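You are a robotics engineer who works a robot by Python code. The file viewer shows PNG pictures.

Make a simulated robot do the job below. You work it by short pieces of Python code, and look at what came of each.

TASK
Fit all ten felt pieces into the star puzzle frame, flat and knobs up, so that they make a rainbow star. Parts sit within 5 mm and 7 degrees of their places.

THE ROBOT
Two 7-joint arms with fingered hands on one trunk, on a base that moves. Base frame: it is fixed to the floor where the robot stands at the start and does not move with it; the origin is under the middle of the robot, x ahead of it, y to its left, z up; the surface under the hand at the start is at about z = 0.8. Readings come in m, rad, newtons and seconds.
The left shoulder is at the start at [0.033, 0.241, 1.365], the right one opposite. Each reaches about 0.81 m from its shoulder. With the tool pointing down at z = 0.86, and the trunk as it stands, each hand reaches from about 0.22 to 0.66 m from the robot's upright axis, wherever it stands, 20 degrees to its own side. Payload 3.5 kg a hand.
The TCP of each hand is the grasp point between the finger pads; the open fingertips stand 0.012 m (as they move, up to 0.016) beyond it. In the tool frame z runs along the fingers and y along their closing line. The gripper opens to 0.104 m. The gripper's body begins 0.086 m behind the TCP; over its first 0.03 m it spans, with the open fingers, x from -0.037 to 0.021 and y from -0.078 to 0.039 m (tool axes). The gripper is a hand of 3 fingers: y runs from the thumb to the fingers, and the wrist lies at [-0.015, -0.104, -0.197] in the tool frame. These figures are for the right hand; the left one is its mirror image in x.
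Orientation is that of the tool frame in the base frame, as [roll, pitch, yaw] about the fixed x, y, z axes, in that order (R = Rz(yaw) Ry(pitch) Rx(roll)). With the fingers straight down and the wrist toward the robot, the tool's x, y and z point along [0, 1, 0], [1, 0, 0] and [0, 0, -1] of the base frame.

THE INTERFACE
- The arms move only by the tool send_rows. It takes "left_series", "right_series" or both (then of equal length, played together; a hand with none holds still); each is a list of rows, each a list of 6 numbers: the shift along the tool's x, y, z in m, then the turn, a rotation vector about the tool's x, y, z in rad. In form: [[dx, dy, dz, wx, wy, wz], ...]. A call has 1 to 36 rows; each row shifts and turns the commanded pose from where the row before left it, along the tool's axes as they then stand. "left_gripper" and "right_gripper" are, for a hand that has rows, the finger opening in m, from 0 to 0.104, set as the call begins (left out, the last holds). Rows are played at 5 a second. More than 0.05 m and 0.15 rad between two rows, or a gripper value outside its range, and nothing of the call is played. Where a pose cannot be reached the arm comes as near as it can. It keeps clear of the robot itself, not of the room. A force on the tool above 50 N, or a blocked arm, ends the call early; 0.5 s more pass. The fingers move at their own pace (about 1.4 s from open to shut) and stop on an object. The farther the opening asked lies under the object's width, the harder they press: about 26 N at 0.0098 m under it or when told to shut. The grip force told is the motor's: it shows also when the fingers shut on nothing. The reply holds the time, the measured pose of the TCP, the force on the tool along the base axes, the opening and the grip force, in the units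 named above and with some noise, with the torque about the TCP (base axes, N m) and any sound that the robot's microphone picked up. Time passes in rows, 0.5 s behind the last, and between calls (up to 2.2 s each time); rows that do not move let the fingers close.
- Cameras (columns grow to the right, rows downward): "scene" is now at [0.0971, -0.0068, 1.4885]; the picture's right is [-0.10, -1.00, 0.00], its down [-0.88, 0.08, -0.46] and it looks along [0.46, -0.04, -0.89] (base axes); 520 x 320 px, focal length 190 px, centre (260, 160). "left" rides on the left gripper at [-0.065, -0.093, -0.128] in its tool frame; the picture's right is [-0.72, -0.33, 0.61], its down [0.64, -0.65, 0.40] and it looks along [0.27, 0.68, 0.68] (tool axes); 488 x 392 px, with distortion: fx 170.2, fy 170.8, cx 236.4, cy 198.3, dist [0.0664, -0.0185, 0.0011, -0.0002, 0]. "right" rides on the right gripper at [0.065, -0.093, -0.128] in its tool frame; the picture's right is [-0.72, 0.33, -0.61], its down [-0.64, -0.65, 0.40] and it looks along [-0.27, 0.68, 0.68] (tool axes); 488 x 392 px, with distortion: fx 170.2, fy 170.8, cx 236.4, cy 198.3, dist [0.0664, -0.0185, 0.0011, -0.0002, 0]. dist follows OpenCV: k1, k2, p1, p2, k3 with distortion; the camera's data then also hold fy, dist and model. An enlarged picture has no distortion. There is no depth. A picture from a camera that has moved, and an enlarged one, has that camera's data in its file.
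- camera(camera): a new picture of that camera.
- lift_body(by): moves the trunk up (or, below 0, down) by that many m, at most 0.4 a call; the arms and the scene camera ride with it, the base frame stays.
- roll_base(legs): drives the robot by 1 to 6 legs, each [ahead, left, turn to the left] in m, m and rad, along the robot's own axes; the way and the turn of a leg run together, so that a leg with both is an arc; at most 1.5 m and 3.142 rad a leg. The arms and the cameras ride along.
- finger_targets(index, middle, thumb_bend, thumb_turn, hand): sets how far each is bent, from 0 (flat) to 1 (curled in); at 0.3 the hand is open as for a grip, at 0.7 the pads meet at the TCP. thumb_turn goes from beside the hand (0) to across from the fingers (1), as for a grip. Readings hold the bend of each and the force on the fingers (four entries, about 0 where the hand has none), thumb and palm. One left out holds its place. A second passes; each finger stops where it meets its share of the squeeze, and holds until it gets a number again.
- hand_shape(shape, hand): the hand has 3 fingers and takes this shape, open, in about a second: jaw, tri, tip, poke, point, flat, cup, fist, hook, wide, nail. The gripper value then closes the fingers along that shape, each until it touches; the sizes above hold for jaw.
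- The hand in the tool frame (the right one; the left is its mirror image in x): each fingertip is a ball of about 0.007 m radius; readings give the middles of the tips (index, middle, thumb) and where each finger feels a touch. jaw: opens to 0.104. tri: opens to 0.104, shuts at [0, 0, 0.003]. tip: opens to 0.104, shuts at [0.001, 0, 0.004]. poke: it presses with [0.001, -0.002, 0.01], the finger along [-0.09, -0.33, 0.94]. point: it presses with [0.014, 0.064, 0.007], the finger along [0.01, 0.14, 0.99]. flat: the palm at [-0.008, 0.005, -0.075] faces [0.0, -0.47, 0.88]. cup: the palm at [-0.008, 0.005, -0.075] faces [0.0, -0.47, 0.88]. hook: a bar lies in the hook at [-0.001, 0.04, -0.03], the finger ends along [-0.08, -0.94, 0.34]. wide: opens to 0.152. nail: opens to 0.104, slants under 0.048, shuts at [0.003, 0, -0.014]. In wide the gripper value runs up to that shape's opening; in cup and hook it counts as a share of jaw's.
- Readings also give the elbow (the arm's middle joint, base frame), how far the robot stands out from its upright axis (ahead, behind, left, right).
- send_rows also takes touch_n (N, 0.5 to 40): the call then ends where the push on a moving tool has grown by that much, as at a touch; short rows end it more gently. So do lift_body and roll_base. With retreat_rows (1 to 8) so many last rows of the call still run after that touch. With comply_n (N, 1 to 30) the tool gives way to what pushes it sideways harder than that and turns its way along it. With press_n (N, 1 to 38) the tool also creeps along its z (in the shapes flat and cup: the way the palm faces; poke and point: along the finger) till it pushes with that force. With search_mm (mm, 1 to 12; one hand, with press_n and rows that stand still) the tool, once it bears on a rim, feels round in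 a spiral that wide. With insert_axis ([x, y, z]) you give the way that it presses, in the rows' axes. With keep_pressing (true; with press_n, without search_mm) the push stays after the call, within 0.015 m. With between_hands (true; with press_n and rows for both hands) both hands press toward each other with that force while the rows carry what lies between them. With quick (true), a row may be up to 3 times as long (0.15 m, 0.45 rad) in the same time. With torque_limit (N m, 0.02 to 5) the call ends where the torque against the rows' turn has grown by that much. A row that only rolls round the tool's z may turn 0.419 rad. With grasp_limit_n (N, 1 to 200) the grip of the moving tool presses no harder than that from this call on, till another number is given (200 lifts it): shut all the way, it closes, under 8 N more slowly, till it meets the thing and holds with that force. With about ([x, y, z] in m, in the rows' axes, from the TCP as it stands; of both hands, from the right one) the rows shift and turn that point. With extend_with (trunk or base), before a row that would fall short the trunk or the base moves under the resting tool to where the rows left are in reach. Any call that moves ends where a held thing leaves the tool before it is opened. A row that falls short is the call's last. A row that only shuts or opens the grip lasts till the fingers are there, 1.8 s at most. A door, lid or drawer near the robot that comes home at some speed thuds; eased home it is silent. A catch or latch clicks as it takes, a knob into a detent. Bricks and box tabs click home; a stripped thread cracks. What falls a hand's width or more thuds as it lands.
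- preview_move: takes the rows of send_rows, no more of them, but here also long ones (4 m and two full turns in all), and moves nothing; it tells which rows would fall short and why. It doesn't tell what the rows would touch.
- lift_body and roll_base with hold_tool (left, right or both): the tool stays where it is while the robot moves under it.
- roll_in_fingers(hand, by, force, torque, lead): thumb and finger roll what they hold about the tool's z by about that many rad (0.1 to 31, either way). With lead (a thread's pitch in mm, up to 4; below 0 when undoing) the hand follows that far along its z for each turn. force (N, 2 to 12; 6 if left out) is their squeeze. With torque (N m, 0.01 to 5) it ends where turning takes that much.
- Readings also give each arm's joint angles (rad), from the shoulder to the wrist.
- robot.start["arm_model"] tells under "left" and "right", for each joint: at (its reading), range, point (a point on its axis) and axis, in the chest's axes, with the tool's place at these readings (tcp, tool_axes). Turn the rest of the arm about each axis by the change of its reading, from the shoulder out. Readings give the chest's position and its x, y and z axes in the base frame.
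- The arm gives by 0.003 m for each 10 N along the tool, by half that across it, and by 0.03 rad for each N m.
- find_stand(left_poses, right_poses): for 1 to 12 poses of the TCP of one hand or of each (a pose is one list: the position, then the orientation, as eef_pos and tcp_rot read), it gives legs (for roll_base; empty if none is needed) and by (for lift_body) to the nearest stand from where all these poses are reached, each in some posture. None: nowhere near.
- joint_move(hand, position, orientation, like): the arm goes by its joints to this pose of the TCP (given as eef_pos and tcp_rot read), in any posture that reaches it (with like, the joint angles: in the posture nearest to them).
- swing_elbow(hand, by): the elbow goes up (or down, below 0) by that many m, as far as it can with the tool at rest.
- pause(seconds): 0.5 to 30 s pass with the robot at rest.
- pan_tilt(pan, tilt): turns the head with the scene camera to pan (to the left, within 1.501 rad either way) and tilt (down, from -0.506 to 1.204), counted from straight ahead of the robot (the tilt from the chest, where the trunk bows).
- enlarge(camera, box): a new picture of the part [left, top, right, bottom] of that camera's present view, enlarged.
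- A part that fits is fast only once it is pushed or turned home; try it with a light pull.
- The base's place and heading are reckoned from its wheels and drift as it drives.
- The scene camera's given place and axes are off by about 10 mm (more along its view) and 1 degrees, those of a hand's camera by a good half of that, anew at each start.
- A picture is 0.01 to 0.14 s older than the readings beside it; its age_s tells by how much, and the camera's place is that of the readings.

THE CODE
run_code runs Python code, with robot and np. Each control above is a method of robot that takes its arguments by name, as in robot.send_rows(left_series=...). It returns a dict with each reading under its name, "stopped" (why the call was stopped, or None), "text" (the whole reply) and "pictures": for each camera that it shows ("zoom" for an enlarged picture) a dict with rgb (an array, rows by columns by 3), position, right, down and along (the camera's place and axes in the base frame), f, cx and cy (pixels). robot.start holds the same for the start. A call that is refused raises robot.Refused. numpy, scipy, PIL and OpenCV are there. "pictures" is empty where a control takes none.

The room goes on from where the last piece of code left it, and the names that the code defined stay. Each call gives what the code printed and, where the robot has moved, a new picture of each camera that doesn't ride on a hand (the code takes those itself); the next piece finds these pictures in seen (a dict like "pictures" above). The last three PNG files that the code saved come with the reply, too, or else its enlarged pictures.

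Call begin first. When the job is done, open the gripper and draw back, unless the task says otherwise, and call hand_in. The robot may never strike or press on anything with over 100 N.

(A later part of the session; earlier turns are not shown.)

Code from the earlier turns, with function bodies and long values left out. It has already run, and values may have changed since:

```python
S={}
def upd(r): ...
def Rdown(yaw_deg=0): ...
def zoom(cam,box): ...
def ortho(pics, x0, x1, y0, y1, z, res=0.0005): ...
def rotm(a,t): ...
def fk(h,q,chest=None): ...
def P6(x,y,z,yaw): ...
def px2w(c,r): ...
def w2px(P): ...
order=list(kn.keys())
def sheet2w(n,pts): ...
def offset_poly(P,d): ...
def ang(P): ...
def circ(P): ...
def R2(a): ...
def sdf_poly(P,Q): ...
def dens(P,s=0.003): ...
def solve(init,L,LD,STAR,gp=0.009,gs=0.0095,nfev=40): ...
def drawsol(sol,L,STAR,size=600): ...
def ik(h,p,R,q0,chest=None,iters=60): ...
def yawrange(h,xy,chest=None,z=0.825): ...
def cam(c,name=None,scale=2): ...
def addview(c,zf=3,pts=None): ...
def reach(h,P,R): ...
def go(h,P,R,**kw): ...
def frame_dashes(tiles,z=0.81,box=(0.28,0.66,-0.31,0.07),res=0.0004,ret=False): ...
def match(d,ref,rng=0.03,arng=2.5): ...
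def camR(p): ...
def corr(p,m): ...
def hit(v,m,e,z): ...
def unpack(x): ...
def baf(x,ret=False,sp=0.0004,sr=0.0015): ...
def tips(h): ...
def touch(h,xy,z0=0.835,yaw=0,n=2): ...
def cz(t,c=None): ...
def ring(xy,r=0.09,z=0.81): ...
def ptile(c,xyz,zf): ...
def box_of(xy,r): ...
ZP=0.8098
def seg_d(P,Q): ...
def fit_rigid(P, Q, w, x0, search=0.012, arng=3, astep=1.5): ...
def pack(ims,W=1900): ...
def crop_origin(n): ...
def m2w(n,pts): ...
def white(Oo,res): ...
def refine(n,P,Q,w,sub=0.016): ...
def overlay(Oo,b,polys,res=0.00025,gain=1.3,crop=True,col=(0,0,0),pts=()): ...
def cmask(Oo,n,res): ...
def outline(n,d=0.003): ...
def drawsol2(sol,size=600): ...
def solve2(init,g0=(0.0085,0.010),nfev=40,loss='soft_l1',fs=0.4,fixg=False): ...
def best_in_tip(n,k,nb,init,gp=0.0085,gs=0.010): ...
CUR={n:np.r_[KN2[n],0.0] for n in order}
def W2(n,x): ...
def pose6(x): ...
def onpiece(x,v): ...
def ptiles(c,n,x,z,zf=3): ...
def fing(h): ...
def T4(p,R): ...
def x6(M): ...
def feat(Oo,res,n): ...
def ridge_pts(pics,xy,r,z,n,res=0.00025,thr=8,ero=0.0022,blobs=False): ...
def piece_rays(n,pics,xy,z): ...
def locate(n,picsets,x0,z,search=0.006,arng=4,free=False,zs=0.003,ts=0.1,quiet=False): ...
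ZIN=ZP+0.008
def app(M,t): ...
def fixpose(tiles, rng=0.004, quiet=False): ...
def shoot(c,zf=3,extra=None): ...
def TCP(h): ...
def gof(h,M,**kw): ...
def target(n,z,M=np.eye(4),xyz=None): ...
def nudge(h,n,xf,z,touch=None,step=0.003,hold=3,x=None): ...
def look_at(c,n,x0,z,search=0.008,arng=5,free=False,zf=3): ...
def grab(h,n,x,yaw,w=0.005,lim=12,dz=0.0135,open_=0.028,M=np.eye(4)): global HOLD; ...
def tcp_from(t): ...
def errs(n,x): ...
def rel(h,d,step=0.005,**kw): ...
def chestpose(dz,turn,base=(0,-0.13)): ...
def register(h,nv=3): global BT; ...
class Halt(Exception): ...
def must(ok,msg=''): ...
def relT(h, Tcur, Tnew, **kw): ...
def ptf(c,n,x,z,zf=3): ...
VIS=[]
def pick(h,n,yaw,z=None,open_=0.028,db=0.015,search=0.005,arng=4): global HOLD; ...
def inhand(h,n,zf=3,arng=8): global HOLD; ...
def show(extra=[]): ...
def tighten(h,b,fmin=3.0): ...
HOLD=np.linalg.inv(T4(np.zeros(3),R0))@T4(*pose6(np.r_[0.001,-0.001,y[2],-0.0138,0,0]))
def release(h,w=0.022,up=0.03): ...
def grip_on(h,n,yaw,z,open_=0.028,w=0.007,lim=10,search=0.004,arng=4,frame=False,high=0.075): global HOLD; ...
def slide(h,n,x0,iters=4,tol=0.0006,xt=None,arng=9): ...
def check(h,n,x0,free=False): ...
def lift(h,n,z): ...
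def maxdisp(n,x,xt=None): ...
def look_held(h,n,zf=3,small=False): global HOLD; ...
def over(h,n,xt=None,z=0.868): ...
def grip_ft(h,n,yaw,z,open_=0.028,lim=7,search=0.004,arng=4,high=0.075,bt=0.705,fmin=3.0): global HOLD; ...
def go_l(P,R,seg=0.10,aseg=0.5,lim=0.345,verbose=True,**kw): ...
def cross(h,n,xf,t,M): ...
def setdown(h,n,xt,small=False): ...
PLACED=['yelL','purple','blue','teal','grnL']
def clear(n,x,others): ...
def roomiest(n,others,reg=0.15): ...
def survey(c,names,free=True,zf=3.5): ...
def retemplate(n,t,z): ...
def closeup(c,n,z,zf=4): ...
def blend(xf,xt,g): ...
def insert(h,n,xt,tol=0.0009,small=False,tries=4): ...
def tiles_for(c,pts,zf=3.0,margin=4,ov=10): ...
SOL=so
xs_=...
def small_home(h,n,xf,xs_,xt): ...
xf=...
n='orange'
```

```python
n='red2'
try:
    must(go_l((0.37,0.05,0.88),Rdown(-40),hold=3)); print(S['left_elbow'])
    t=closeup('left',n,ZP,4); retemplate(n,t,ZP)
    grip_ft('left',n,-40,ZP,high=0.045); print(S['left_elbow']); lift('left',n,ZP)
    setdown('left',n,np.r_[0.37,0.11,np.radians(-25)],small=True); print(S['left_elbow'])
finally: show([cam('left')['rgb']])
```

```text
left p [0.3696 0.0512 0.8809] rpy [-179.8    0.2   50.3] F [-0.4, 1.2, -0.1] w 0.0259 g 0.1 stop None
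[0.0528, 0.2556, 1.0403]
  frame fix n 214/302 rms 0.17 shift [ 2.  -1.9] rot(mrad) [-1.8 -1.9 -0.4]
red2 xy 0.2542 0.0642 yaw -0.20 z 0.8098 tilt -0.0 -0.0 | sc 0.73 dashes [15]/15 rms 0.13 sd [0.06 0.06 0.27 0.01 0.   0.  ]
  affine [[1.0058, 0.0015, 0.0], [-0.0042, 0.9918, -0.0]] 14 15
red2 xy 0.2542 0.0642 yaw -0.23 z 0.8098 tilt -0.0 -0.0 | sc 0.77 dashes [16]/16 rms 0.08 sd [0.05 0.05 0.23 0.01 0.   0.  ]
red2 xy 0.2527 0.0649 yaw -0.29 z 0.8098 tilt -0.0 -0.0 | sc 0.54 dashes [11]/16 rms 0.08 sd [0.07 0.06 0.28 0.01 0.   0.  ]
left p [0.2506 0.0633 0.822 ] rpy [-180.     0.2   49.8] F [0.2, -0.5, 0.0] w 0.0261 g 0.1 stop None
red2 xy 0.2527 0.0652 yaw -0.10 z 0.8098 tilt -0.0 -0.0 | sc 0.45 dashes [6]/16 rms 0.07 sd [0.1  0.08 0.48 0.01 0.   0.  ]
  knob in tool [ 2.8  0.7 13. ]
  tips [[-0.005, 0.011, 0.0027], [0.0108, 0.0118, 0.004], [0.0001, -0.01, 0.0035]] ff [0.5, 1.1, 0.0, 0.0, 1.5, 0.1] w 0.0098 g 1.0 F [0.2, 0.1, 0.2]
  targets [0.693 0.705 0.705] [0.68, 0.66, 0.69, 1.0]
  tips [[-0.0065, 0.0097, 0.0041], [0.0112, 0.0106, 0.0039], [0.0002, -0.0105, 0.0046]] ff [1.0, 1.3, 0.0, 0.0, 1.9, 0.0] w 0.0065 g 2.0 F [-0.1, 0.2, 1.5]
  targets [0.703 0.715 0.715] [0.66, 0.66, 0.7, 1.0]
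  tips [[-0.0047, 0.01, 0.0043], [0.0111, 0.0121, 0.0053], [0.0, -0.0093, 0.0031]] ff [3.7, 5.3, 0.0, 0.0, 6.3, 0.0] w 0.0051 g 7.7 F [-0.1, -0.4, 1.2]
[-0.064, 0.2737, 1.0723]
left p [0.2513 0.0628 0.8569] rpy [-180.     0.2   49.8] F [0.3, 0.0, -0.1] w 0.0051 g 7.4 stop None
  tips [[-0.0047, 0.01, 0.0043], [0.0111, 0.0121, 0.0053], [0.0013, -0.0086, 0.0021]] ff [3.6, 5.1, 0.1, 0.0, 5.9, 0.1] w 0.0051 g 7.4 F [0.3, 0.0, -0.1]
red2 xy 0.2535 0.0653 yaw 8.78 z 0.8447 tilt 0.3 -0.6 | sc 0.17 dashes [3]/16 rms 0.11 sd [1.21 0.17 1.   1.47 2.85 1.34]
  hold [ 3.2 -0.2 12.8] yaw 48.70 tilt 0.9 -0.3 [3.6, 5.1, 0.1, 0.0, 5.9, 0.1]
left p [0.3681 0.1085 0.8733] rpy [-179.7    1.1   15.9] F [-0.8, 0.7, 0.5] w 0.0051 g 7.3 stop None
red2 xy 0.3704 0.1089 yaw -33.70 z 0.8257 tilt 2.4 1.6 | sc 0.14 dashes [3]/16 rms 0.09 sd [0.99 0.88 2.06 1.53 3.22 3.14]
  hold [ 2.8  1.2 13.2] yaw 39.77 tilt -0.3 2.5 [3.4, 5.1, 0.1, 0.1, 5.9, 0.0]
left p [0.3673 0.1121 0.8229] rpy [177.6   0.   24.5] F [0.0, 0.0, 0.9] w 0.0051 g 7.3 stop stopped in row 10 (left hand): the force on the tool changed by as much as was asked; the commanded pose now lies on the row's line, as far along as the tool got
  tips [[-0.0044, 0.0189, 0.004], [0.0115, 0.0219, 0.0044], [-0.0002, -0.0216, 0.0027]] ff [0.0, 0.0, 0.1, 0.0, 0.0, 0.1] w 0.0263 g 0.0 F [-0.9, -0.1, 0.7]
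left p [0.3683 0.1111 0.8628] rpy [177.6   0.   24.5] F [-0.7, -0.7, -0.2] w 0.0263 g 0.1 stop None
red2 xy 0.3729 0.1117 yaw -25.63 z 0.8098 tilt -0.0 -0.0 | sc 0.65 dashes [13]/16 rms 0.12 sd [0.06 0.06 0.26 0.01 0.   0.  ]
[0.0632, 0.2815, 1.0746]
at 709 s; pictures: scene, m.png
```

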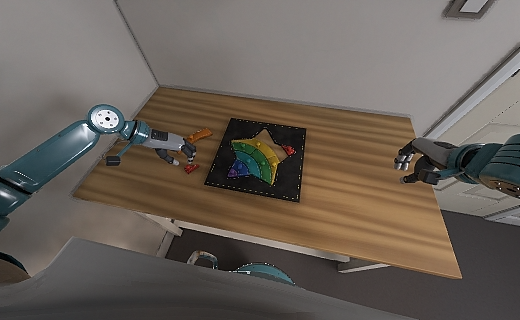

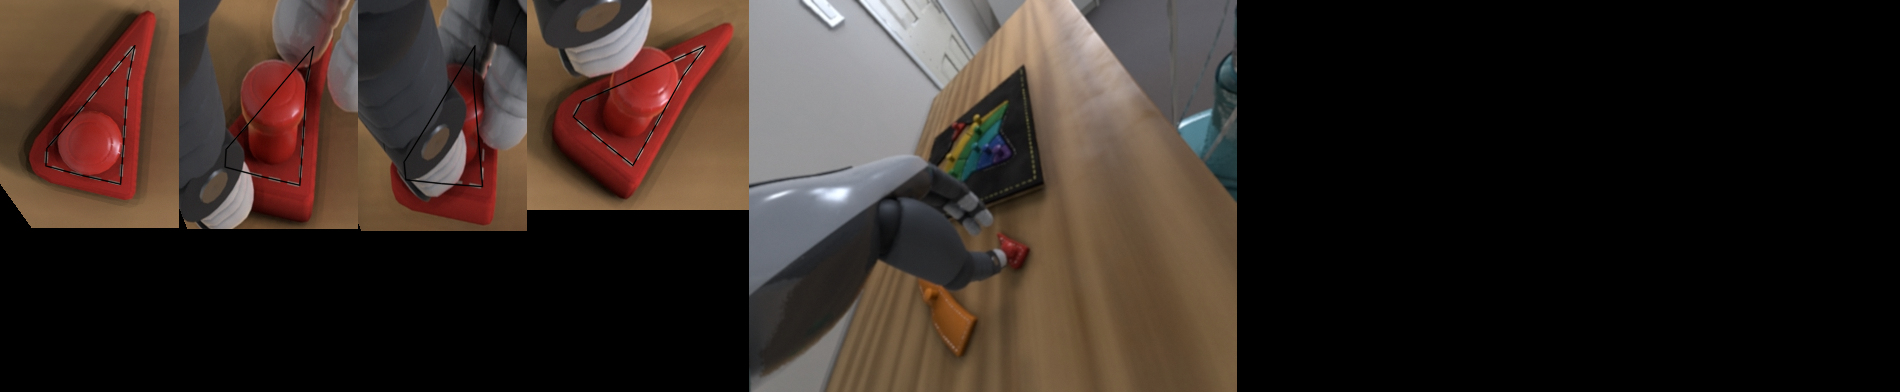

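```python
try:
    rel('left',[0,0,0.01],verbose=False)
    must(go_l((0.385,0.12,0.875),Rdown(0)))
    grip_ft('left',n,38,ZP,high=0.05); print(S['left_elbow']); lift('left',n,ZP)
    rel('left',[0.01,0,0.025],step=0.01,verbose=False)
    xs_=SOL[n]+[-0.011,0.0,0]
    must(gof('left',target(n,0.875,xyz=np.r_[0.48,-0.02,np.radians(-70)]),step=0.025,astep=0.1))
    over('left',n,xt=xs_,z=0.872); xf,M,vis,t=look_held('left',n,small=True); VIS.extend(vis)
finally: show([cam('left')['rgb']])
```

```text
left p [0.3854 0.1196 0.8745] rpy [-180.    -0.2   90.1] F [0.1, -0.7, 0.0] w 0.0263 g 0.0 stop None
red2 xy 0.3731 0.1104 yaw -25.52 z 0.8098 tilt -0.0 -0.0 | sc 0.54 dashes [10]/16 rms 0.05 sd [0.09 0.07 0.39 0.01 0.   0.  ]
left p [0.3711 0.1066 0.8231] rpy [180.    0.1 127.6] F [-0.4, -1.2, 0.2] w 0.0279 g 0.1 stop None
red2 xy 0.3713 0.1092 yaw -25.79 z 0.8098 tilt 0.0 -0.0 | sc 0.55 dashes [10]/16 rms 0.08 sd [0.1  0.08 0.41 0.01 0.   0.  ]
  knob in tool [ 2.1  2.3 14.1]
  tips [[-0.0061, 0.0109, 0.0031], [0.0111, 0.0105, 0.005], [0.0008, -0.0128, 0.0029]] ff [0.4, 1.2, 0.1, 0.0, 1.3, 0.0] w 0.008 g 1.0 F [0.2, -0.5, 0.4]
  targets [0.693 0.705 0.705] [0.68, 0.67, 0.7, 1.0]
  tips [[-0.0062, 0.0087, 0.0039], [0.0107, 0.01, 0.0053], [0.0001, -0.0107, 0.0042]] ff [1.3, 3.5, 0.0, 0.0, 4.5, 0.1] w 0.0066 g 5.0 F [-0.7, -0.6, 1.6]
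[0.0296, 0.16, 0.9665]
left p [0.373  0.1062 0.8598] rpy [180.    0.1 127.6] F [-0.3, 0.5, 0.2] w 0.0065 g 4.4 stop None
  tips [[-0.0062, 0.0087, 0.0039], [0.0107, 0.01, 0.0053], [0.0001, -0.0107, 0.0042]] ff [1.5, 3.5, 0.0, 0.0, 4.3, 0.0] w 0.0065 g 4.4 F [-0.3, 0.5, 0.2]
red2 xy 0.3700 0.1073 yaw -17.48 z 0.8445 tilt -1.5 0.5 | sc 0.36 dashes [6]/16 rms 0.08 sd [0.5  1.11 1.63 1.54 2.36 2.1 ]
  hold [ 1.7  0.7 15. ] yaw -55.35 tilt -0.8 1.2 [1.5, 3.5, 0.0, 0.0, 4.3, 0.0]
left p [ 0.4789 -0.0214  0.8895] rpy [178.8  -0.6  75.3] F [-0.1, 0.2, 0.5] w 0.0062 g 4.9 stop None
left p [ 0.5723 -0.119   0.8865] rpy [179.1  -1.   38. ] F [0.1, 0.3, -0.3] w 0.0061 g 4.7 stop None
red2 xy 0.5728 -0.1184 yaw -107.38 z 0.8712 tilt -0.8 1.1 | sc 0.37 dashes [6]/16 rms 0.05 sd [0.98 0.46 1.68 1.29 2.14 2.2 ]
  hold [ 1.6  0.9 15.3] yaw -55.66 tilt -2.2 0.9 [1.6, 3.7, 0.0, 0.0, 4.1, 0.0]
red2 xy 0.5736 -0.1179 yaw -108.19 z 0.8372 tilt -0.5 0.2 | sc 0.36 dashes [6]/16 rms 0.08 sd [0.46 0.27 1.41 0.49 1.58 1.5 ]
  red2 dx -11.9 dy 0.2 dyaw -1.00 maxdisp 12.3 | z 0.8378 tilt -0.5 0.2 | hold [ 1.6  1.2 15.3] [1.7, 3.6, 0.0, 0.0, 4.2, 0.1]
at 735 s; pictures: scene, m.png
```

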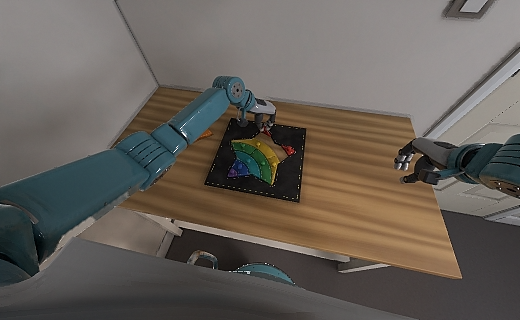

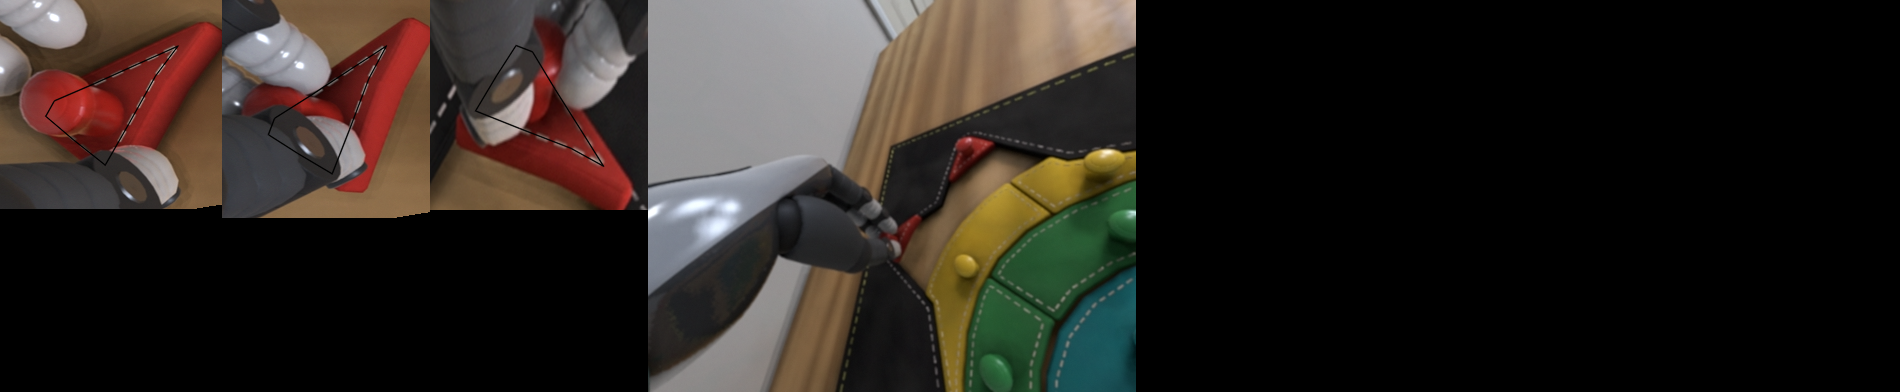

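```python
def small_home(h,n,xf,xs_,xt):
    global HOLD
    flat=lambda x:np.r_[x[:4],0,0]
    def lk():
        global HOLD
        H0=HOLD.copy(); xf,M,vis,t=look_held(h,n,small=True)
        if np.hypot(*xf[4:])>0.07:
            HOLD=H0; xf=x6(M@tcp_from(t[0])@HOLD); print('   outlier; using earlier hold',errs(n,xf))
        return xf,vis
    r=nudge(h,n,flat(xf),0.8195,touch=2.5,step=0.002,x=xs_); must(not r['stopped'],'touched'); xf,vis=lk()
    r=nudge(h,n,flat(xf),0.8190,touch=2.5,step=0.002,x=xt); xf,vis=lk()
    r=nudge(h,n,flat(xf),0.8174,touch=2.5,step=0.002,x=blend(xf,xt,0.7)); xf,vis=lk(); VIS.extend(vis)
    return xf
try:
    xt=SOL[n]+[0.001,0.0,0]
    xf=small_home('left',n,xf,xs_,xt)
    release('left',w=0.022,up=0.05); check('left',n,xf)
    PLACED.append('red2')
    must(go_l((0.55,-0.07,0.93),Rdown(-30),hold=3))
    Oo,t=survey('left',['red1','red2','yelL','yelS','grnL','grnS']); VIS.append(Oo)
finally: show([cam('left')['rgb']])
```

```text
left p [ 0.5714 -0.1196  0.8341] rpy [179.1  -2.1  39.1] F [0.1, 0.7, -1.0] w 0.0061 g 4.3 stop None
red2 xy 0.5729 -0.1186 yaw -107.30 z 0.8200 tilt -0.6 0.1 | sc 0.37 dashes [6]/16 rms 0.07 sd [0.47 0.28 1.42 0.49 1.59 1.5 ]
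  red2 dx -11.4 dy -0.7 dyaw -0.18 maxdisp 11.5 | z 0.8200 tilt -0.6 0.1 | hold [ 1.6  1.3 15.4] [1.6, 3.5, 0.0, 0.0, 4.1, 0.0]
left p [ 0.5829 -0.1187  0.8339] rpy [179.1  -2.   39.8] F [0.2, 0.3, 0.9] w 0.0061 g 4.9 stop None
red2 xy 0.5852 -0.1170 yaw -106.44 z 0.8178 tilt -0.4 -0.3 | sc 0.36 dashes [6]/16 rms 0.07 sd [0.47 0.26 1.38 0.49 1.53 1.52]
  red2 dx 0.8 dy 0.7 dyaw 0.70 maxdisp 1.2 | z 0.8191 tilt -0.5 -0.4 | hold [ 1.8  1.3 15.5] [1.6, 3.5, 0.0, 0.0, 4.2, 0.1]
left p [ 0.5831 -0.1209  0.8335] rpy [179.1  -2.1  39.1] F [-0.4, 0.7, 1.5] w 0.0061 g 4.6 stop None
red2 xy 0.5862 -0.1181 yaw -106.67 z 0.8177 tilt 0.0 -1.4 | sc 0.35 dashes [6]/16 rms 0.11 sd [0.49 0.27 1.4  0.49 1.5  2.02]
  red2 dx 1.2 dy 0.1 dyaw 0.47 maxdisp 1.4 | z 0.8177 tilt -0.0 -1.5 | hold [ 2.2  1.2 15.5] [1.5, 3.4, 0.0, 0.0, 4.8, 0.1]
  tips [[-0.0054, 0.0179, 0.0045], [0.0114, 0.0193, 0.0041], [0.0, -0.0193, 0.0028]] ff [0.0, 0.0, 0.0, 0.0, 0.0, 0.1] w 0.0208 g 0.0 F [0.3, 0.4, -0.6]
left p [ 0.5834 -0.1188  0.8825] rpy [179.1  -2.1  39.1] F [0.5, -0.3, 1.0] w 0.0208 g 0.0 stop None
  frame fix n 117/202 rms 0.09 shift [0.5 0. ] rot(mrad) [-0.1 -0.   0.9]
red2 xy 0.5851 -0.1180 yaw -106.21 z 0.8178 tilt -0.0 -0.0 | sc 0.67 dashes [13]/16 rms 0.13 sd [0.07 0.07 0.34 0.01 0.   0.  ]
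RESULT red2 dx 0.9 dy 0.3 dyaw 0.95 maxdisp 1.3
left p [ 0.5513 -0.0702  0.9285] rpy [179.9  -0.2  59.9] F [1.2, 0.7, -0.4] w 0.0208 g 0.0 stop None
  frame fix n 159/285 rms 0.08 shift [-1.4  0.9] rot(mrad) [1.3 1.3 0.3]
red1 xy 0.5110 -0.2186 yaw -136.89 z 0.8182 tilt -0.8 1.2 | sc 0.68 dashes [14]/20 rms 0.08 sd [0.36 0.71 0.54 1.25 0.95 1.04]
     red1 dx 0.8 dy -0.6 dyaw -0.20 maxdisp 1.1
red2 xy 0.5852 -0.1182 yaw -107.17 z 0.8177 tilt -1.7 -0.5 | sc 0.66 dashes [13]/16 rms 0.09 sd [0.78 0.2  0.87 1.26 1.53 1.74]
     red2 dx 1.1 dy 0.2 dyaw 0.71 maxdisp 1.3
yelL xy 0.5079 -0.1080 yaw 14.26 z 0.8177 tilt -0.2 -0.4 | sc 0.81 dashes [71]/71 rms 0.10 sd [0.04 0.04 0.06 0.13 0.21 0.32]
     yelL dx 0.7 dy -0.4 dyaw -0.19 maxdisp 1.1
yelS xy 0.4355 -0.1670 yaw 158.41 z 0.8385 tilt 14.0 -0.1 | sc 0.48 dashes [8]/42 rms 0.33 sd [0.09 0.46 0.46 1.18 0.97 0.85]
     yelS dx 2.9 dy 10.3 dyaw 0.72 maxdisp 11.3
grnL xy 0.4312 -0.1386 yaw -87.45 z 0.8176 tilt -0.6 0.0 | sc 0.56 dashes [37]/58 rms 0.14 sd [0.05 0.07 0.1  0.34 0.7  0.72]
     grnL dx 0.9 dy 0.5 dyaw -0.13 maxdisp 1.1
grnS xy 0.4916 -0.0545 yaw 96.40 z 0.8180 tilt -0.3 1.1 | sc 0.83 dashes [38]/39 rms 0.14 sd [0.11 0.06 0.12 0.48 0.52 0.7 ]
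     grnS dx 1.2 dy 0.3 dyaw 1.00 maxdisp 2.0
at 748 s; pictures: scene, m.png
```

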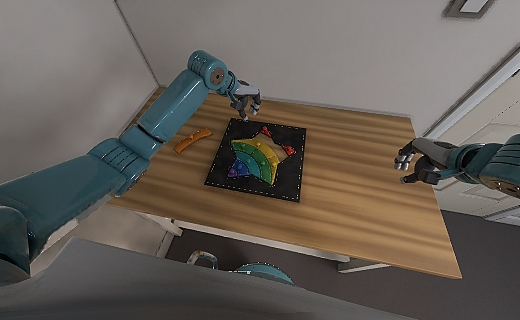

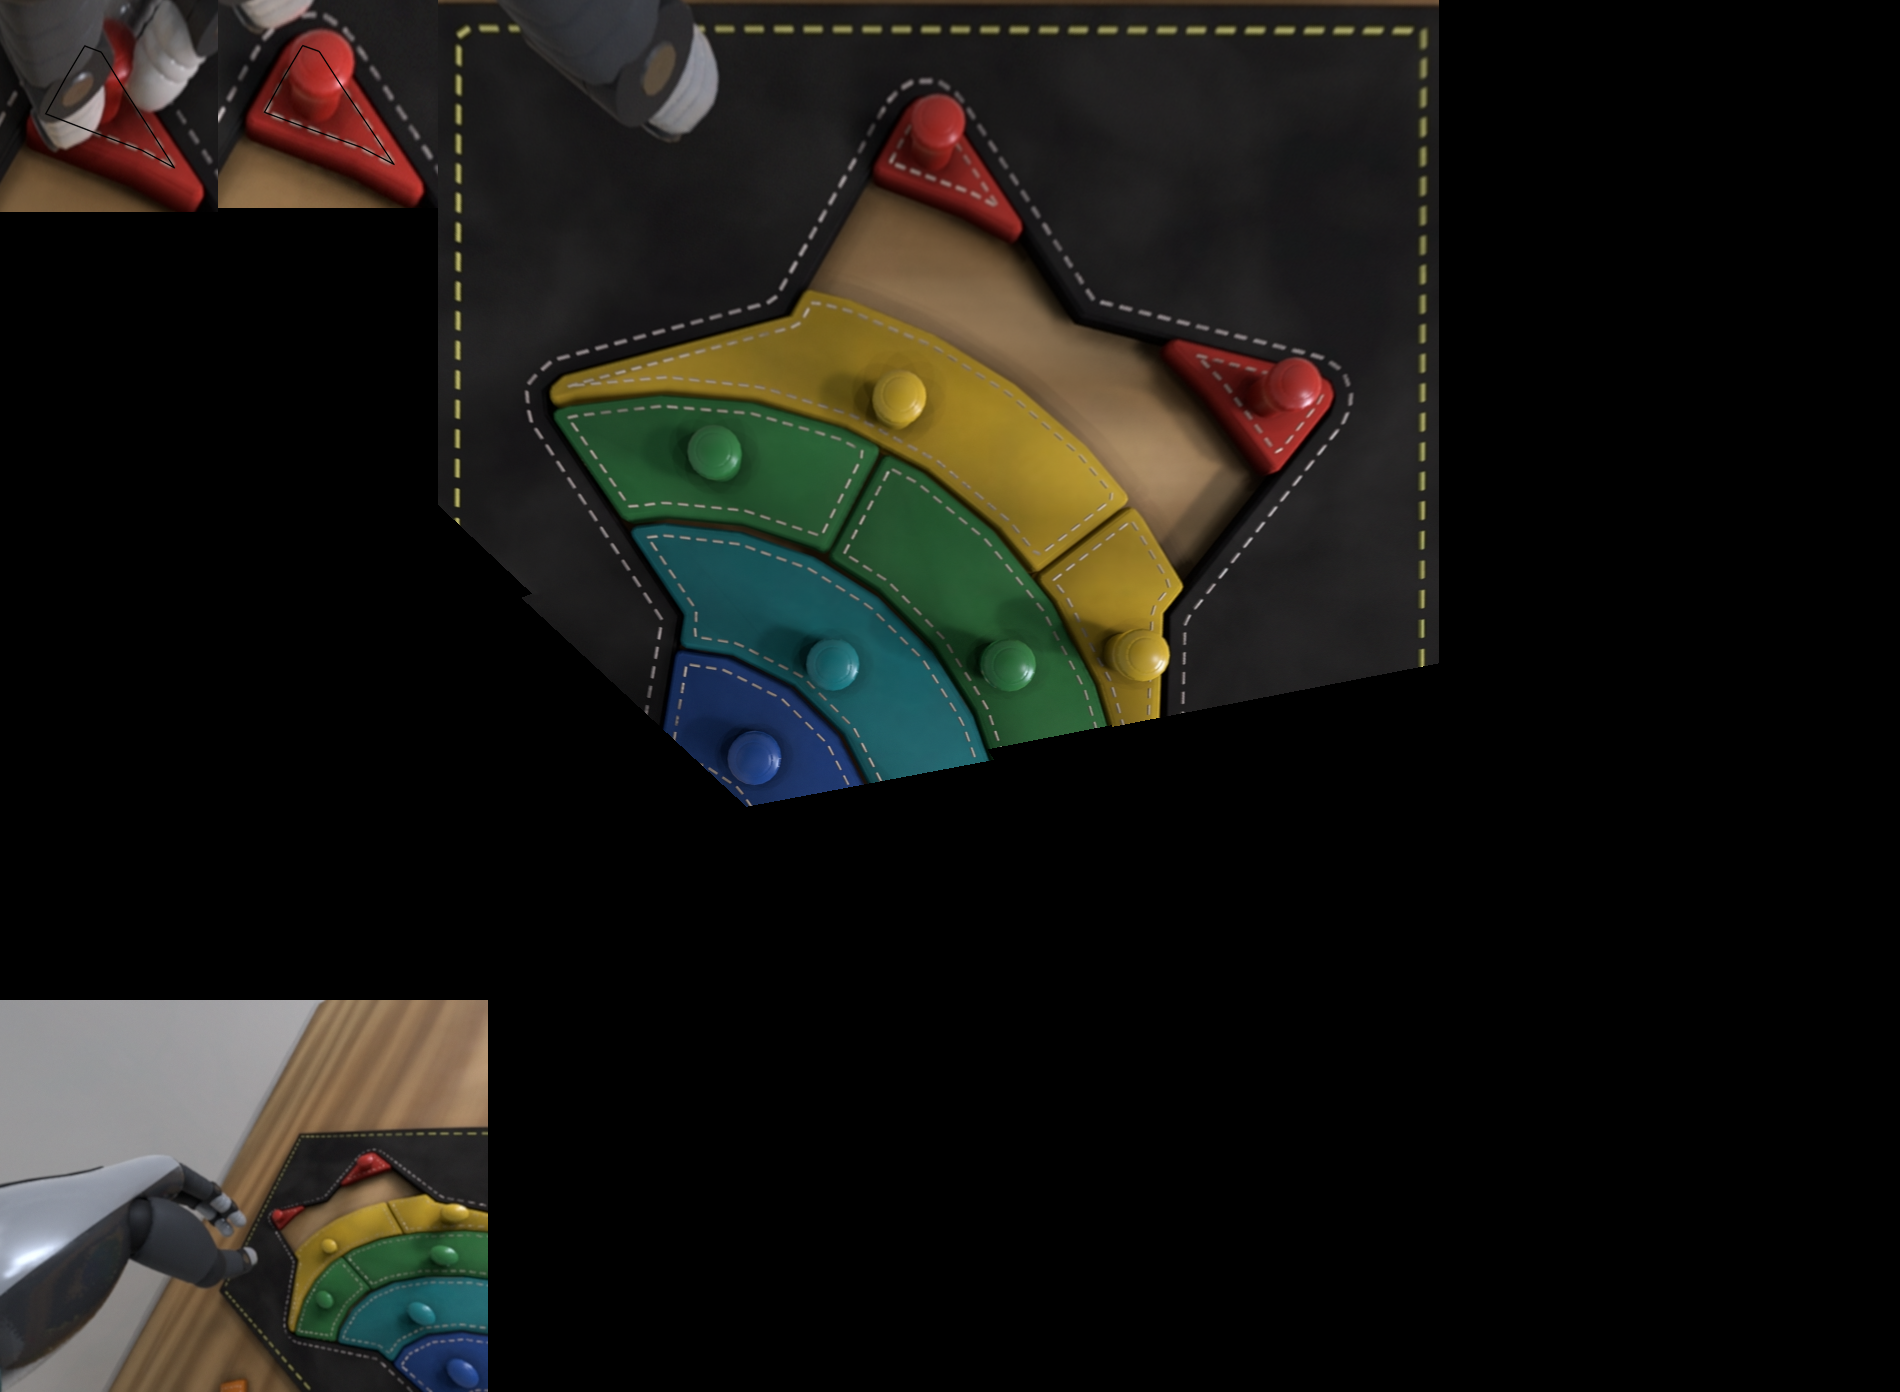

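```python
x,vis=locate('yelS',[t],SOL['yelS'],ZIN-0.0003,search=0.002,arng=1.5); print(errs('yelS',x)); CUR['yelS']=x[:3]
n='orange'; xt=roomiest(n,PLACED); print(errs(n,xt),clear(n,xt,PLACED))
try:
    must(go_l((0.51,0.12,0.91),Rdown(15)))
    grip_ft('left',n,28,ZP,high=0.06); print(S['left_elbow']); lift('left',n,ZP)
finally: show([cam('left')['rgb']])
```

```text
yelS xy 0.4340 -0.1754 yaw 155.01 z 0.8175 tilt -0.0 -0.0 | sc 0.47 dashes [25]/42 rms 0.09 sd [0.04 0.06 0.13 0.01 0.   0.  ]
dx -0.0 dy 0.7 dyaw -0.47 maxdisp 1.2
dx 0.8 dy -0.2 dyaw -0.19 maxdisp 1.0 {'yelL': (1.0, [0.544, -0.098]), 'yelS': (1.9, [0.481, -0.185]), 'red1': (1.8, [0.49, -0.213]), 'red2': (1.2, [0.565, -0.126]), 'frame': (0.9, [0.532, -0.165])}
left p [0.51   0.1197 0.9094] rpy [179.9   0.2 105.1] F [0.3, 0.2, -0.4] w 0.0208 g 0.1 stop None
orange xy 0.5003 0.1514 yaw -90.43 z 0.8098 tilt -0.0 -0.0 | sc 0.60 dashes [51]/70 rms 0.21 sd [0.04 0.04 0.04 0.01 0.   0.  ]
left p [0.5014 0.1494 0.8214] rpy [-179.9    0.3  117.6] F [-0.4, -0.1, -1.0] w 0.0252 g 0.0 stop None
orange xy 0.4999 0.1510 yaw -90.40 z 0.8098 tilt -0.0 0.0 | sc 0.52 dashes [33]/70 rms 0.21 sd [0.06 0.06 0.07 0.01 0.   0.  ]
  knob in tool [ 1.4 -0.2 11.8]
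  tips [[-0.0062, 0.0082, 0.0036], [0.0111, 0.011, 0.0035], [0.0, -0.0124, 0.0029]] ff [1.2, 0.6, 0.0, 0.1, 1.4, 0.1] w 0.008 g 0.6 F [-0.4, -0.2, 0.0]
  targets [0.693 0.705 0.705] [0.69, 0.67, 0.69, 1.0]
  tips [[-0.0062, 0.0082, 0.0036], [0.0119, 0.0101, 0.0046], [0.0002, -0.0122, 0.0036]] ff [1.3, 2.1, 0.1, 0.1, 2.0, 0.1] w 0.0064 g 2.7 F [0.5, -0.1, 1.4]
  targets [0.703 0.711 0.715] [0.67, 0.67, 0.7, 1.0]
  tips [[-0.0065, 0.0092, 0.0052], [0.0106, 0.0106, 0.0046], [-0.0004, -0.0101, 0.0049]] ff [1.2, 5.1, 0.0, 0.1, 6.0, 0.0] w 0.0056 g 5.9 F [-0.7, 0.1, 1.1]
[0.1282, 0.1792, 1.0003]
left p [0.5024 0.1485 0.8561] rpy [-179.9    0.3  117.6] F [-0.4, 0.1, -0.7] w 0.0056 g 6.0 stop None
  tips [[-0.0065, 0.0092, 0.0052], [0.0112, 0.0112, 0.0046], [-0.0003, -0.0099, 0.0032]] ff [1.2, 5.1, 0.0, 0.1, 5.5, 0.0] w 0.0056 g 6.0 F [-0.4, 0.1, -0.7]
orange xy 0.4998 0.1513 yaw -91.92 z 0.8431 tilt -2.7 2.9 | sc 0.40 dashes [51]/70 rms 0.15 sd [0.06 0.07 0.09 0.1  0.14 0.12]
  hold [ 2.7  0.6 13.9] yaw -119.70 tilt -0.6 3.7 [1.2, 5.1, 0.0, 0.1, 5.5, 0.0]
at 763 s; pictures: scene, m.png
```

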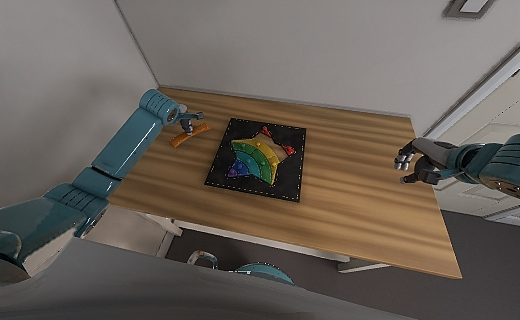

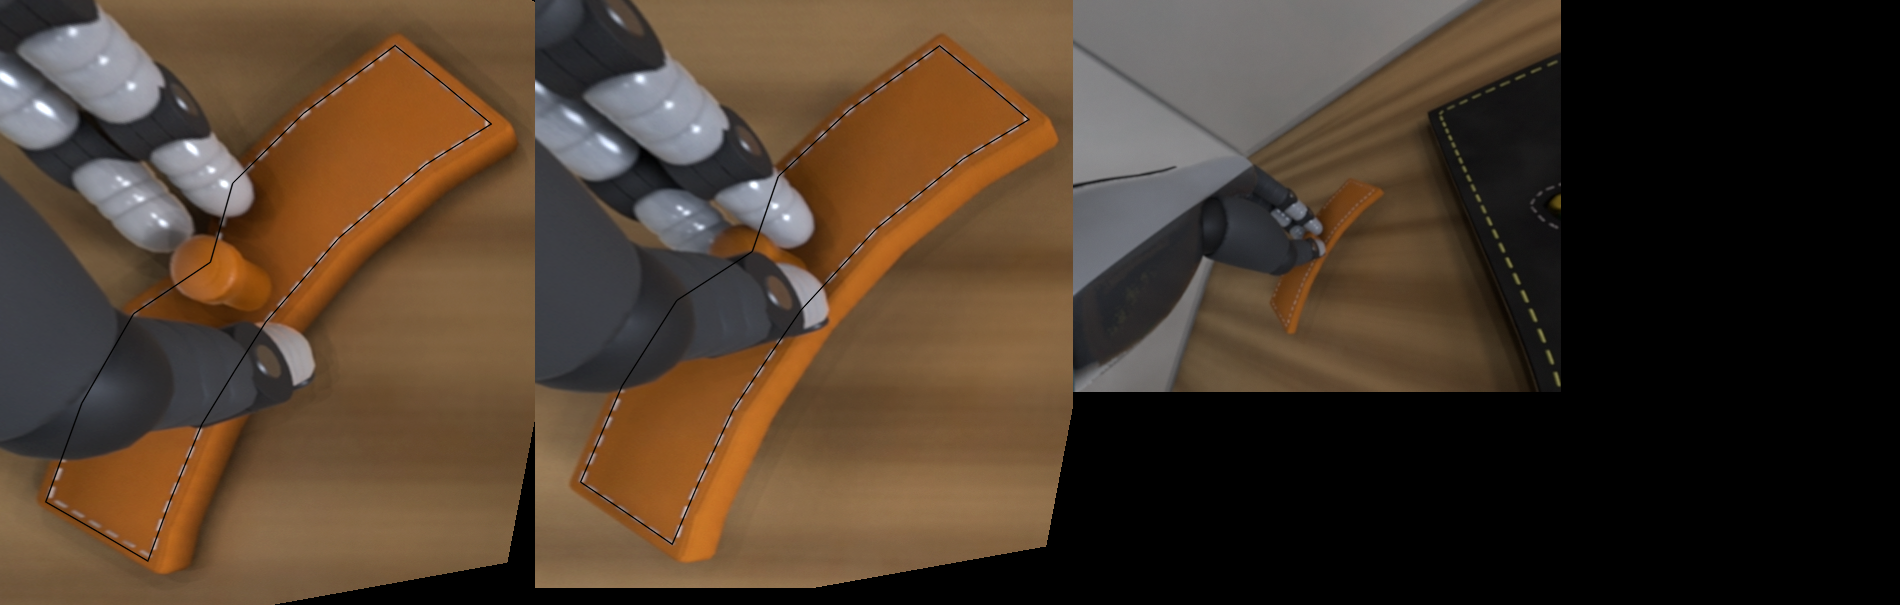

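```python
try:
    rel('left',[0.0,0,0.025],step=0.01,verbose=False)
    must(gof('left',target(n,0.875,xyz=np.r_[0.51,0.0,np.radians(-135)]),step=0.025,astep=0.1))
    over('left',n,xt=xt,z=0.872); xf,M,vis,t=look_held('left',n); x2,th,ts=cross('left',n,xf,t,M)
    xf=insert('left',n,xt,tries=3)
finally: show([cam('left')['rgb']])
```

```text
left p [ 0.5084 -0.0027  0.8882] rpy [176.4  -0.8  74.6] F [-0.2, 0.7, -0.4] w 0.0056 g 5.7 stop None
left p [ 0.5199 -0.1551  0.8856] rpy [176.4  -0.6  29.7] F [-0.5, -0.7, -1.2] w 0.0056 g 6.0 stop None
orange xy 0.5232 -0.1555 yaw -180.03 z 0.8729 tilt 0.1 0.4 | sc 0.58 dashes [51]/70 rms 0.14 sd [0.08 0.06 0.09 0.09 0.12 0.14]
  hold [ 2.7  0.6 13.8] yaw -119.90 tilt -0.8 3.9 [1.3, 4.8, 0.1, 0.0, 5.4, 0.0]
  orange dx 1.2 dy -0.1 dyaw 0.01 maxdisp 1.2 | z 0.8385 tilt 0.2 0.4 | hold [ 2.8  0.6 13.9] [1.4, 4.9, 0.0, 0.0, 5.4, 0.1]
  frame fix n 216/420 rms 0.10 shift [0.1 0.7] rot(mrad) [ 0. -0. -0.]
orange xy 0.5214 -0.1555 yaw 180.00 z 0.8415 tilt 0.1 0.2 | sc 0.48 dashes [44]/70 rms 0.18 sd [0.76 0.09 0.12 0.94 0.18 0.2 ]
   scene dx -1.2 dy -0.7 dyaw 0.05 maxdisp 1.4
orange xy 0.5240 -0.1551 yaw 180.27 z 0.8382 tilt 0.4 -0.1 | sc 0.57 dashes [51, 43]/70 rms 0.19 sd [0.06 0.03 0.05 0.07 0.09 0.11]
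   both dx 1.4 dy -0.4 dyaw 0.32 maxdisp 1.9
  orange dx 1.2 dy -0.1 dyaw 0.00 maxdisp 1.2 | z 0.8385 tilt 0.2 0.3 | hold [ 2.8  0.6 13.9] [1.4, 4.9, 0.0, 0.0, 5.4, 0.1]
left p [ 0.5225 -0.1555  0.8431] rpy [175.8  -0.8  29.2] F [0.4, -1.1, -0.3] w 0.0056 g 5.1 stop None
  orange dx 1.9 dy -0.6 dyaw -0.52 maxdisp 2.6 | z 0.8311 tilt -0.1 -0.2 | hold [ 2.7  0.6 13.8] [1.5, 4.9, 0.0, 0.1, 5.4, 0.0]
left p [ 0.521  -0.1566  0.8439] rpy [175.8  -0.8  29.9] F [0.4, -0.8, -0.2] w 0.0056 g 6.0 stop None
  orange dx 0.9 dy -0.8 dyaw -0.02 maxdisp 1.2 | z 0.8300 tilt -0.1 -0.2 | hold [ 2.7  0.6 13.9] [1.4, 5.0, 0.0, 0.0, 5.4, 0.0]
left p [ 0.5203 -0.1548  0.8367] rpy [176.2  -0.6  29.7] F [-0.5, 0.4, -0.3] w 0.0056 g 5.8 stop None
  orange dx 0.6 dy -0.0 dyaw 0.01 maxdisp 0.6 | z 0.8238 tilt 0.1 0.1 | hold [ 2.8  0.6 13.9] [1.4, 5.0, 0.0, 0.0, 5.4, 0.1]
left p [ 0.5207 -0.1542  0.8306] rpy [176.2  -0.6  29.7] F [0.3, 0.2, -0.2] w 0.0056 g 5.4 stop None
  orange dx 0.8 dy 0.1 dyaw -0.16 maxdisp 1.0 | z 0.8186 tilt 0.2 0.2 | hold [ 2.8  0.7 14. ] [1.4, 4.9, 0.0, 0.0, 5.4, 0.0]
left p [ 0.5203 -0.1547  0.8309] rpy [176.2  -0.7  29.7] F [0.9, 0.2, -0.9] w 0.0056 g 6.2 stop None
  orange dx 0.8 dy 0.2 dyaw -0.23 maxdisp 1.0 | z 0.8178 tilt -0.3 0.2 | hold [ 2.7  0.7 13.9] [1.4, 5.1, 0.0, 0.1, 5.6, 0.1]
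at 778 s; pictures: scene, m.png
```

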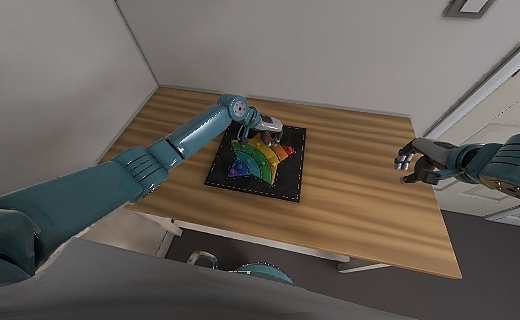

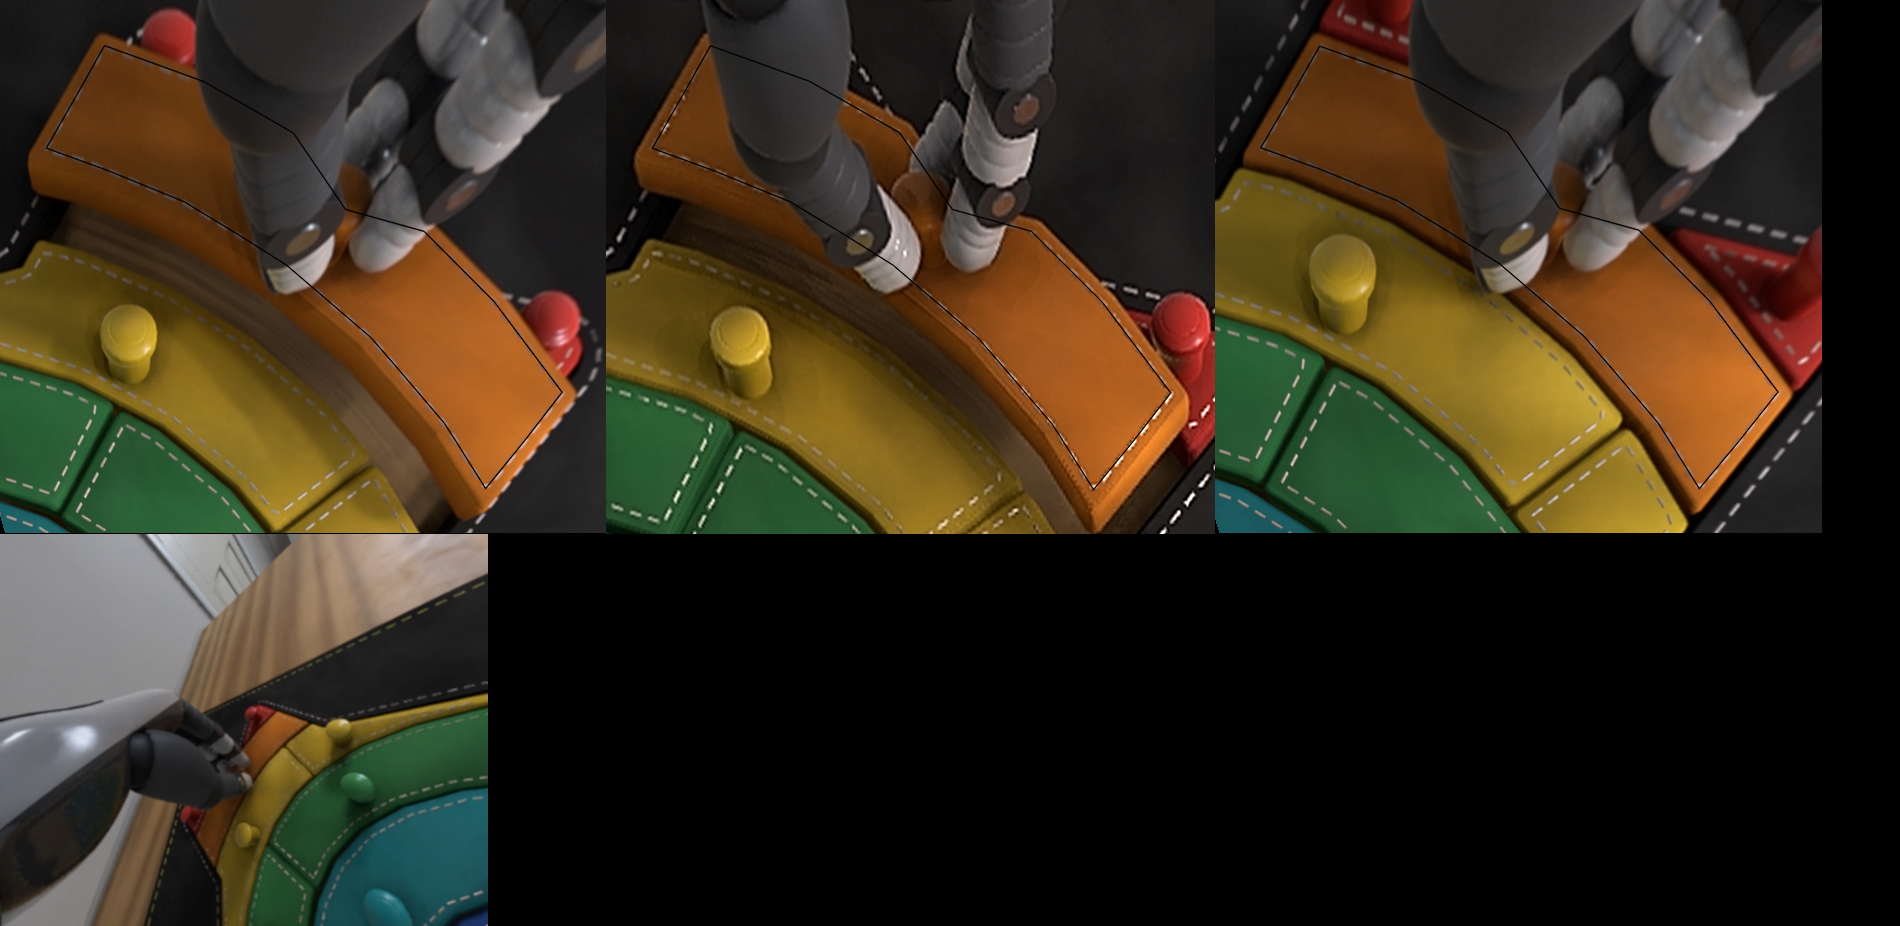

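```python
try:
    release('left',w=0.019,up=0.05); check('left',n,xf,free=True); PLACED.append('orange')
    rel('left',[0,0,0.03],step=0.02,verbose=False)
    must(go_l((0.43,-0.02,0.96),Rdown(-10),hold=3,grip=0.09))
    Oo,tL=survey('left',order); VIS.clear(); VIS.append(Oo)
finally: show([cam('left')['rgb']])
```

```text
tips [[-0.006, 0.0164, 0.0041], [0.0107, 0.0174, 0.0039], [-0.0001, -0.0188, 0.0028]] ff [0.0, 0.1, 0.0, 0.1, 0.0, 0.0] w 0.021 g 0.0 F [0.8, -0.3, 0.5]
left p [ 0.5199 -0.1544  0.8803] rpy [176.2  -0.7  29.7] F [-0.6, 0.0, 0.1] w 0.021 g 0.0 stop None
  frame fix n 105/200 rms 0.07 shift [ 0.2 -0.1] rot(mrad) [ 1.3 -0.5 -1. ]
orange xy 0.5232 -0.1545 yaw 179.75 z 0.8180 tilt -0.2 0.3 | sc 0.68 dashes [61]/70 rms 0.15 sd [0.08 0.06 0.09 0.13 0.15 0.16]
RESULT orange dx 0.7 dy 0.2 dyaw -0.20 maxdisp 0.9
left p [ 0.4317 -0.0194  0.9607] rpy [179.7   0.1  80. ] F [0.5, 0.7, 0.2] w 0.0901 g 0.0 stop None
  frame fix n 247/366 rms 0.10 shift [-1.4 -0.1] rot(mrad) [-1.  -0.9 -0.3]
orange xy 0.5227 -0.1543 yaw 179.77 z 0.8185 tilt -0.2 0.2 | sc 0.72 dashes [66]/70 rms 0.14 sd [0.13 0.08 0.11 0.19 0.14 0.15]
     orange dx 0.9 dy 0.1 dyaw -0.00 maxdisp 0.9
purple xy 0.3804 -0.0464 yaw -25.22 z 0.8176 tilt -0.4 -0.7 | sc 0.76 dashes [13]/14 rms 0.13 sd [0.23 0.15 0.38 1.44 2.95 2.37]
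     purple dx 0.1 dy 0.0 dyaw -0.21 maxdisp 0.2
blue xy 0.4048 -0.0665 yaw -25.76 z 0.8183 tilt -0.7 0.4 | sc 0.81 dashes [32]/32 rms 0.10 sd [0.16 0.04 0.13 0.63 0.73 0.7 ]
     blue dx -0.2 dy 0.7 dyaw 0.03 maxdisp 0.7
yelL xy 0.5079 -0.1080 yaw 14.20 z 0.8174 tilt -0.1 -0.2 | sc 0.69 dashes [67]/71 rms 0.12 sd [0.12 0.05 0.12 0.19 0.18 0.17]
     yelL dx 0.6 dy -0.4 dyaw -0.23 maxdisp 1.1
teal xy 0.4314 -0.0879 yaw 106.04 z 0.8173 tilt -0.2 0.2 | sc 0.81 dashes [59]/59 rms 0.15 sd [0.09 0.05 0.1  0.29 0.3  0.35]
     teal dx -0.2 dy 0.0 dyaw 0.16 maxdisp 0.4
grnS xy 0.4911 -0.0544 yaw 96.40 z 0.8182 tilt -0.2 0.4 | sc 0.82 dashes [37]/39 rms 0.19 sd [0.26 0.05 0.19 0.45 0.34 0.33]
     grnS dx 1.1 dy 0.4 dyaw 1.05 maxdisp 2.0
yelS xy 0.4335 -0.1750 yaw 154.88 z 0.8185 tilt -0.2 0.3 | sc 0.73 dashes [38]/42 rms 0.13 sd [0.22 0.27 0.2  0.65 0.45 0.43]
     yelS dx -0.2 dy 0.8 dyaw -0.49 maxdisp 1.3
red1 xy 0.5093 -0.2174 yaw -137.36 z 0.8202 tilt -0.5 1.8 | sc 0.67 dashes [15]/20 rms 0.12 sd [0.88 0.74 0.58 1.32 0.69 0.69]
     red1 dx 0.7 dy -0.6 dyaw -0.36 maxdisp 1.1
grnL xy 0.4310 -0.1384 yaw -87.54 z 0.8179 tilt -0.2 0.0 | sc 0.84 dashes [58]/58 rms 0.14 sd [0.08 0.08 0.09 0.24 0.29 0.25]
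     grnL dx 0.8 dy 0.6 dyaw -0.20 maxdisp 1.1
red2 xy 0.5849 -0.1182 yaw -107.26 z 0.8178 tilt -1.3 -0.7 | sc 0.63 dashes [13]/16 rms 0.07 sd [1.37 0.26 0.81 1.45 0.99 0.99]
     red2 dx 0.9 dy 0.2 dyaw 0.60 maxdisp 1.1
at 787 s; pictures: scene, m.png
```

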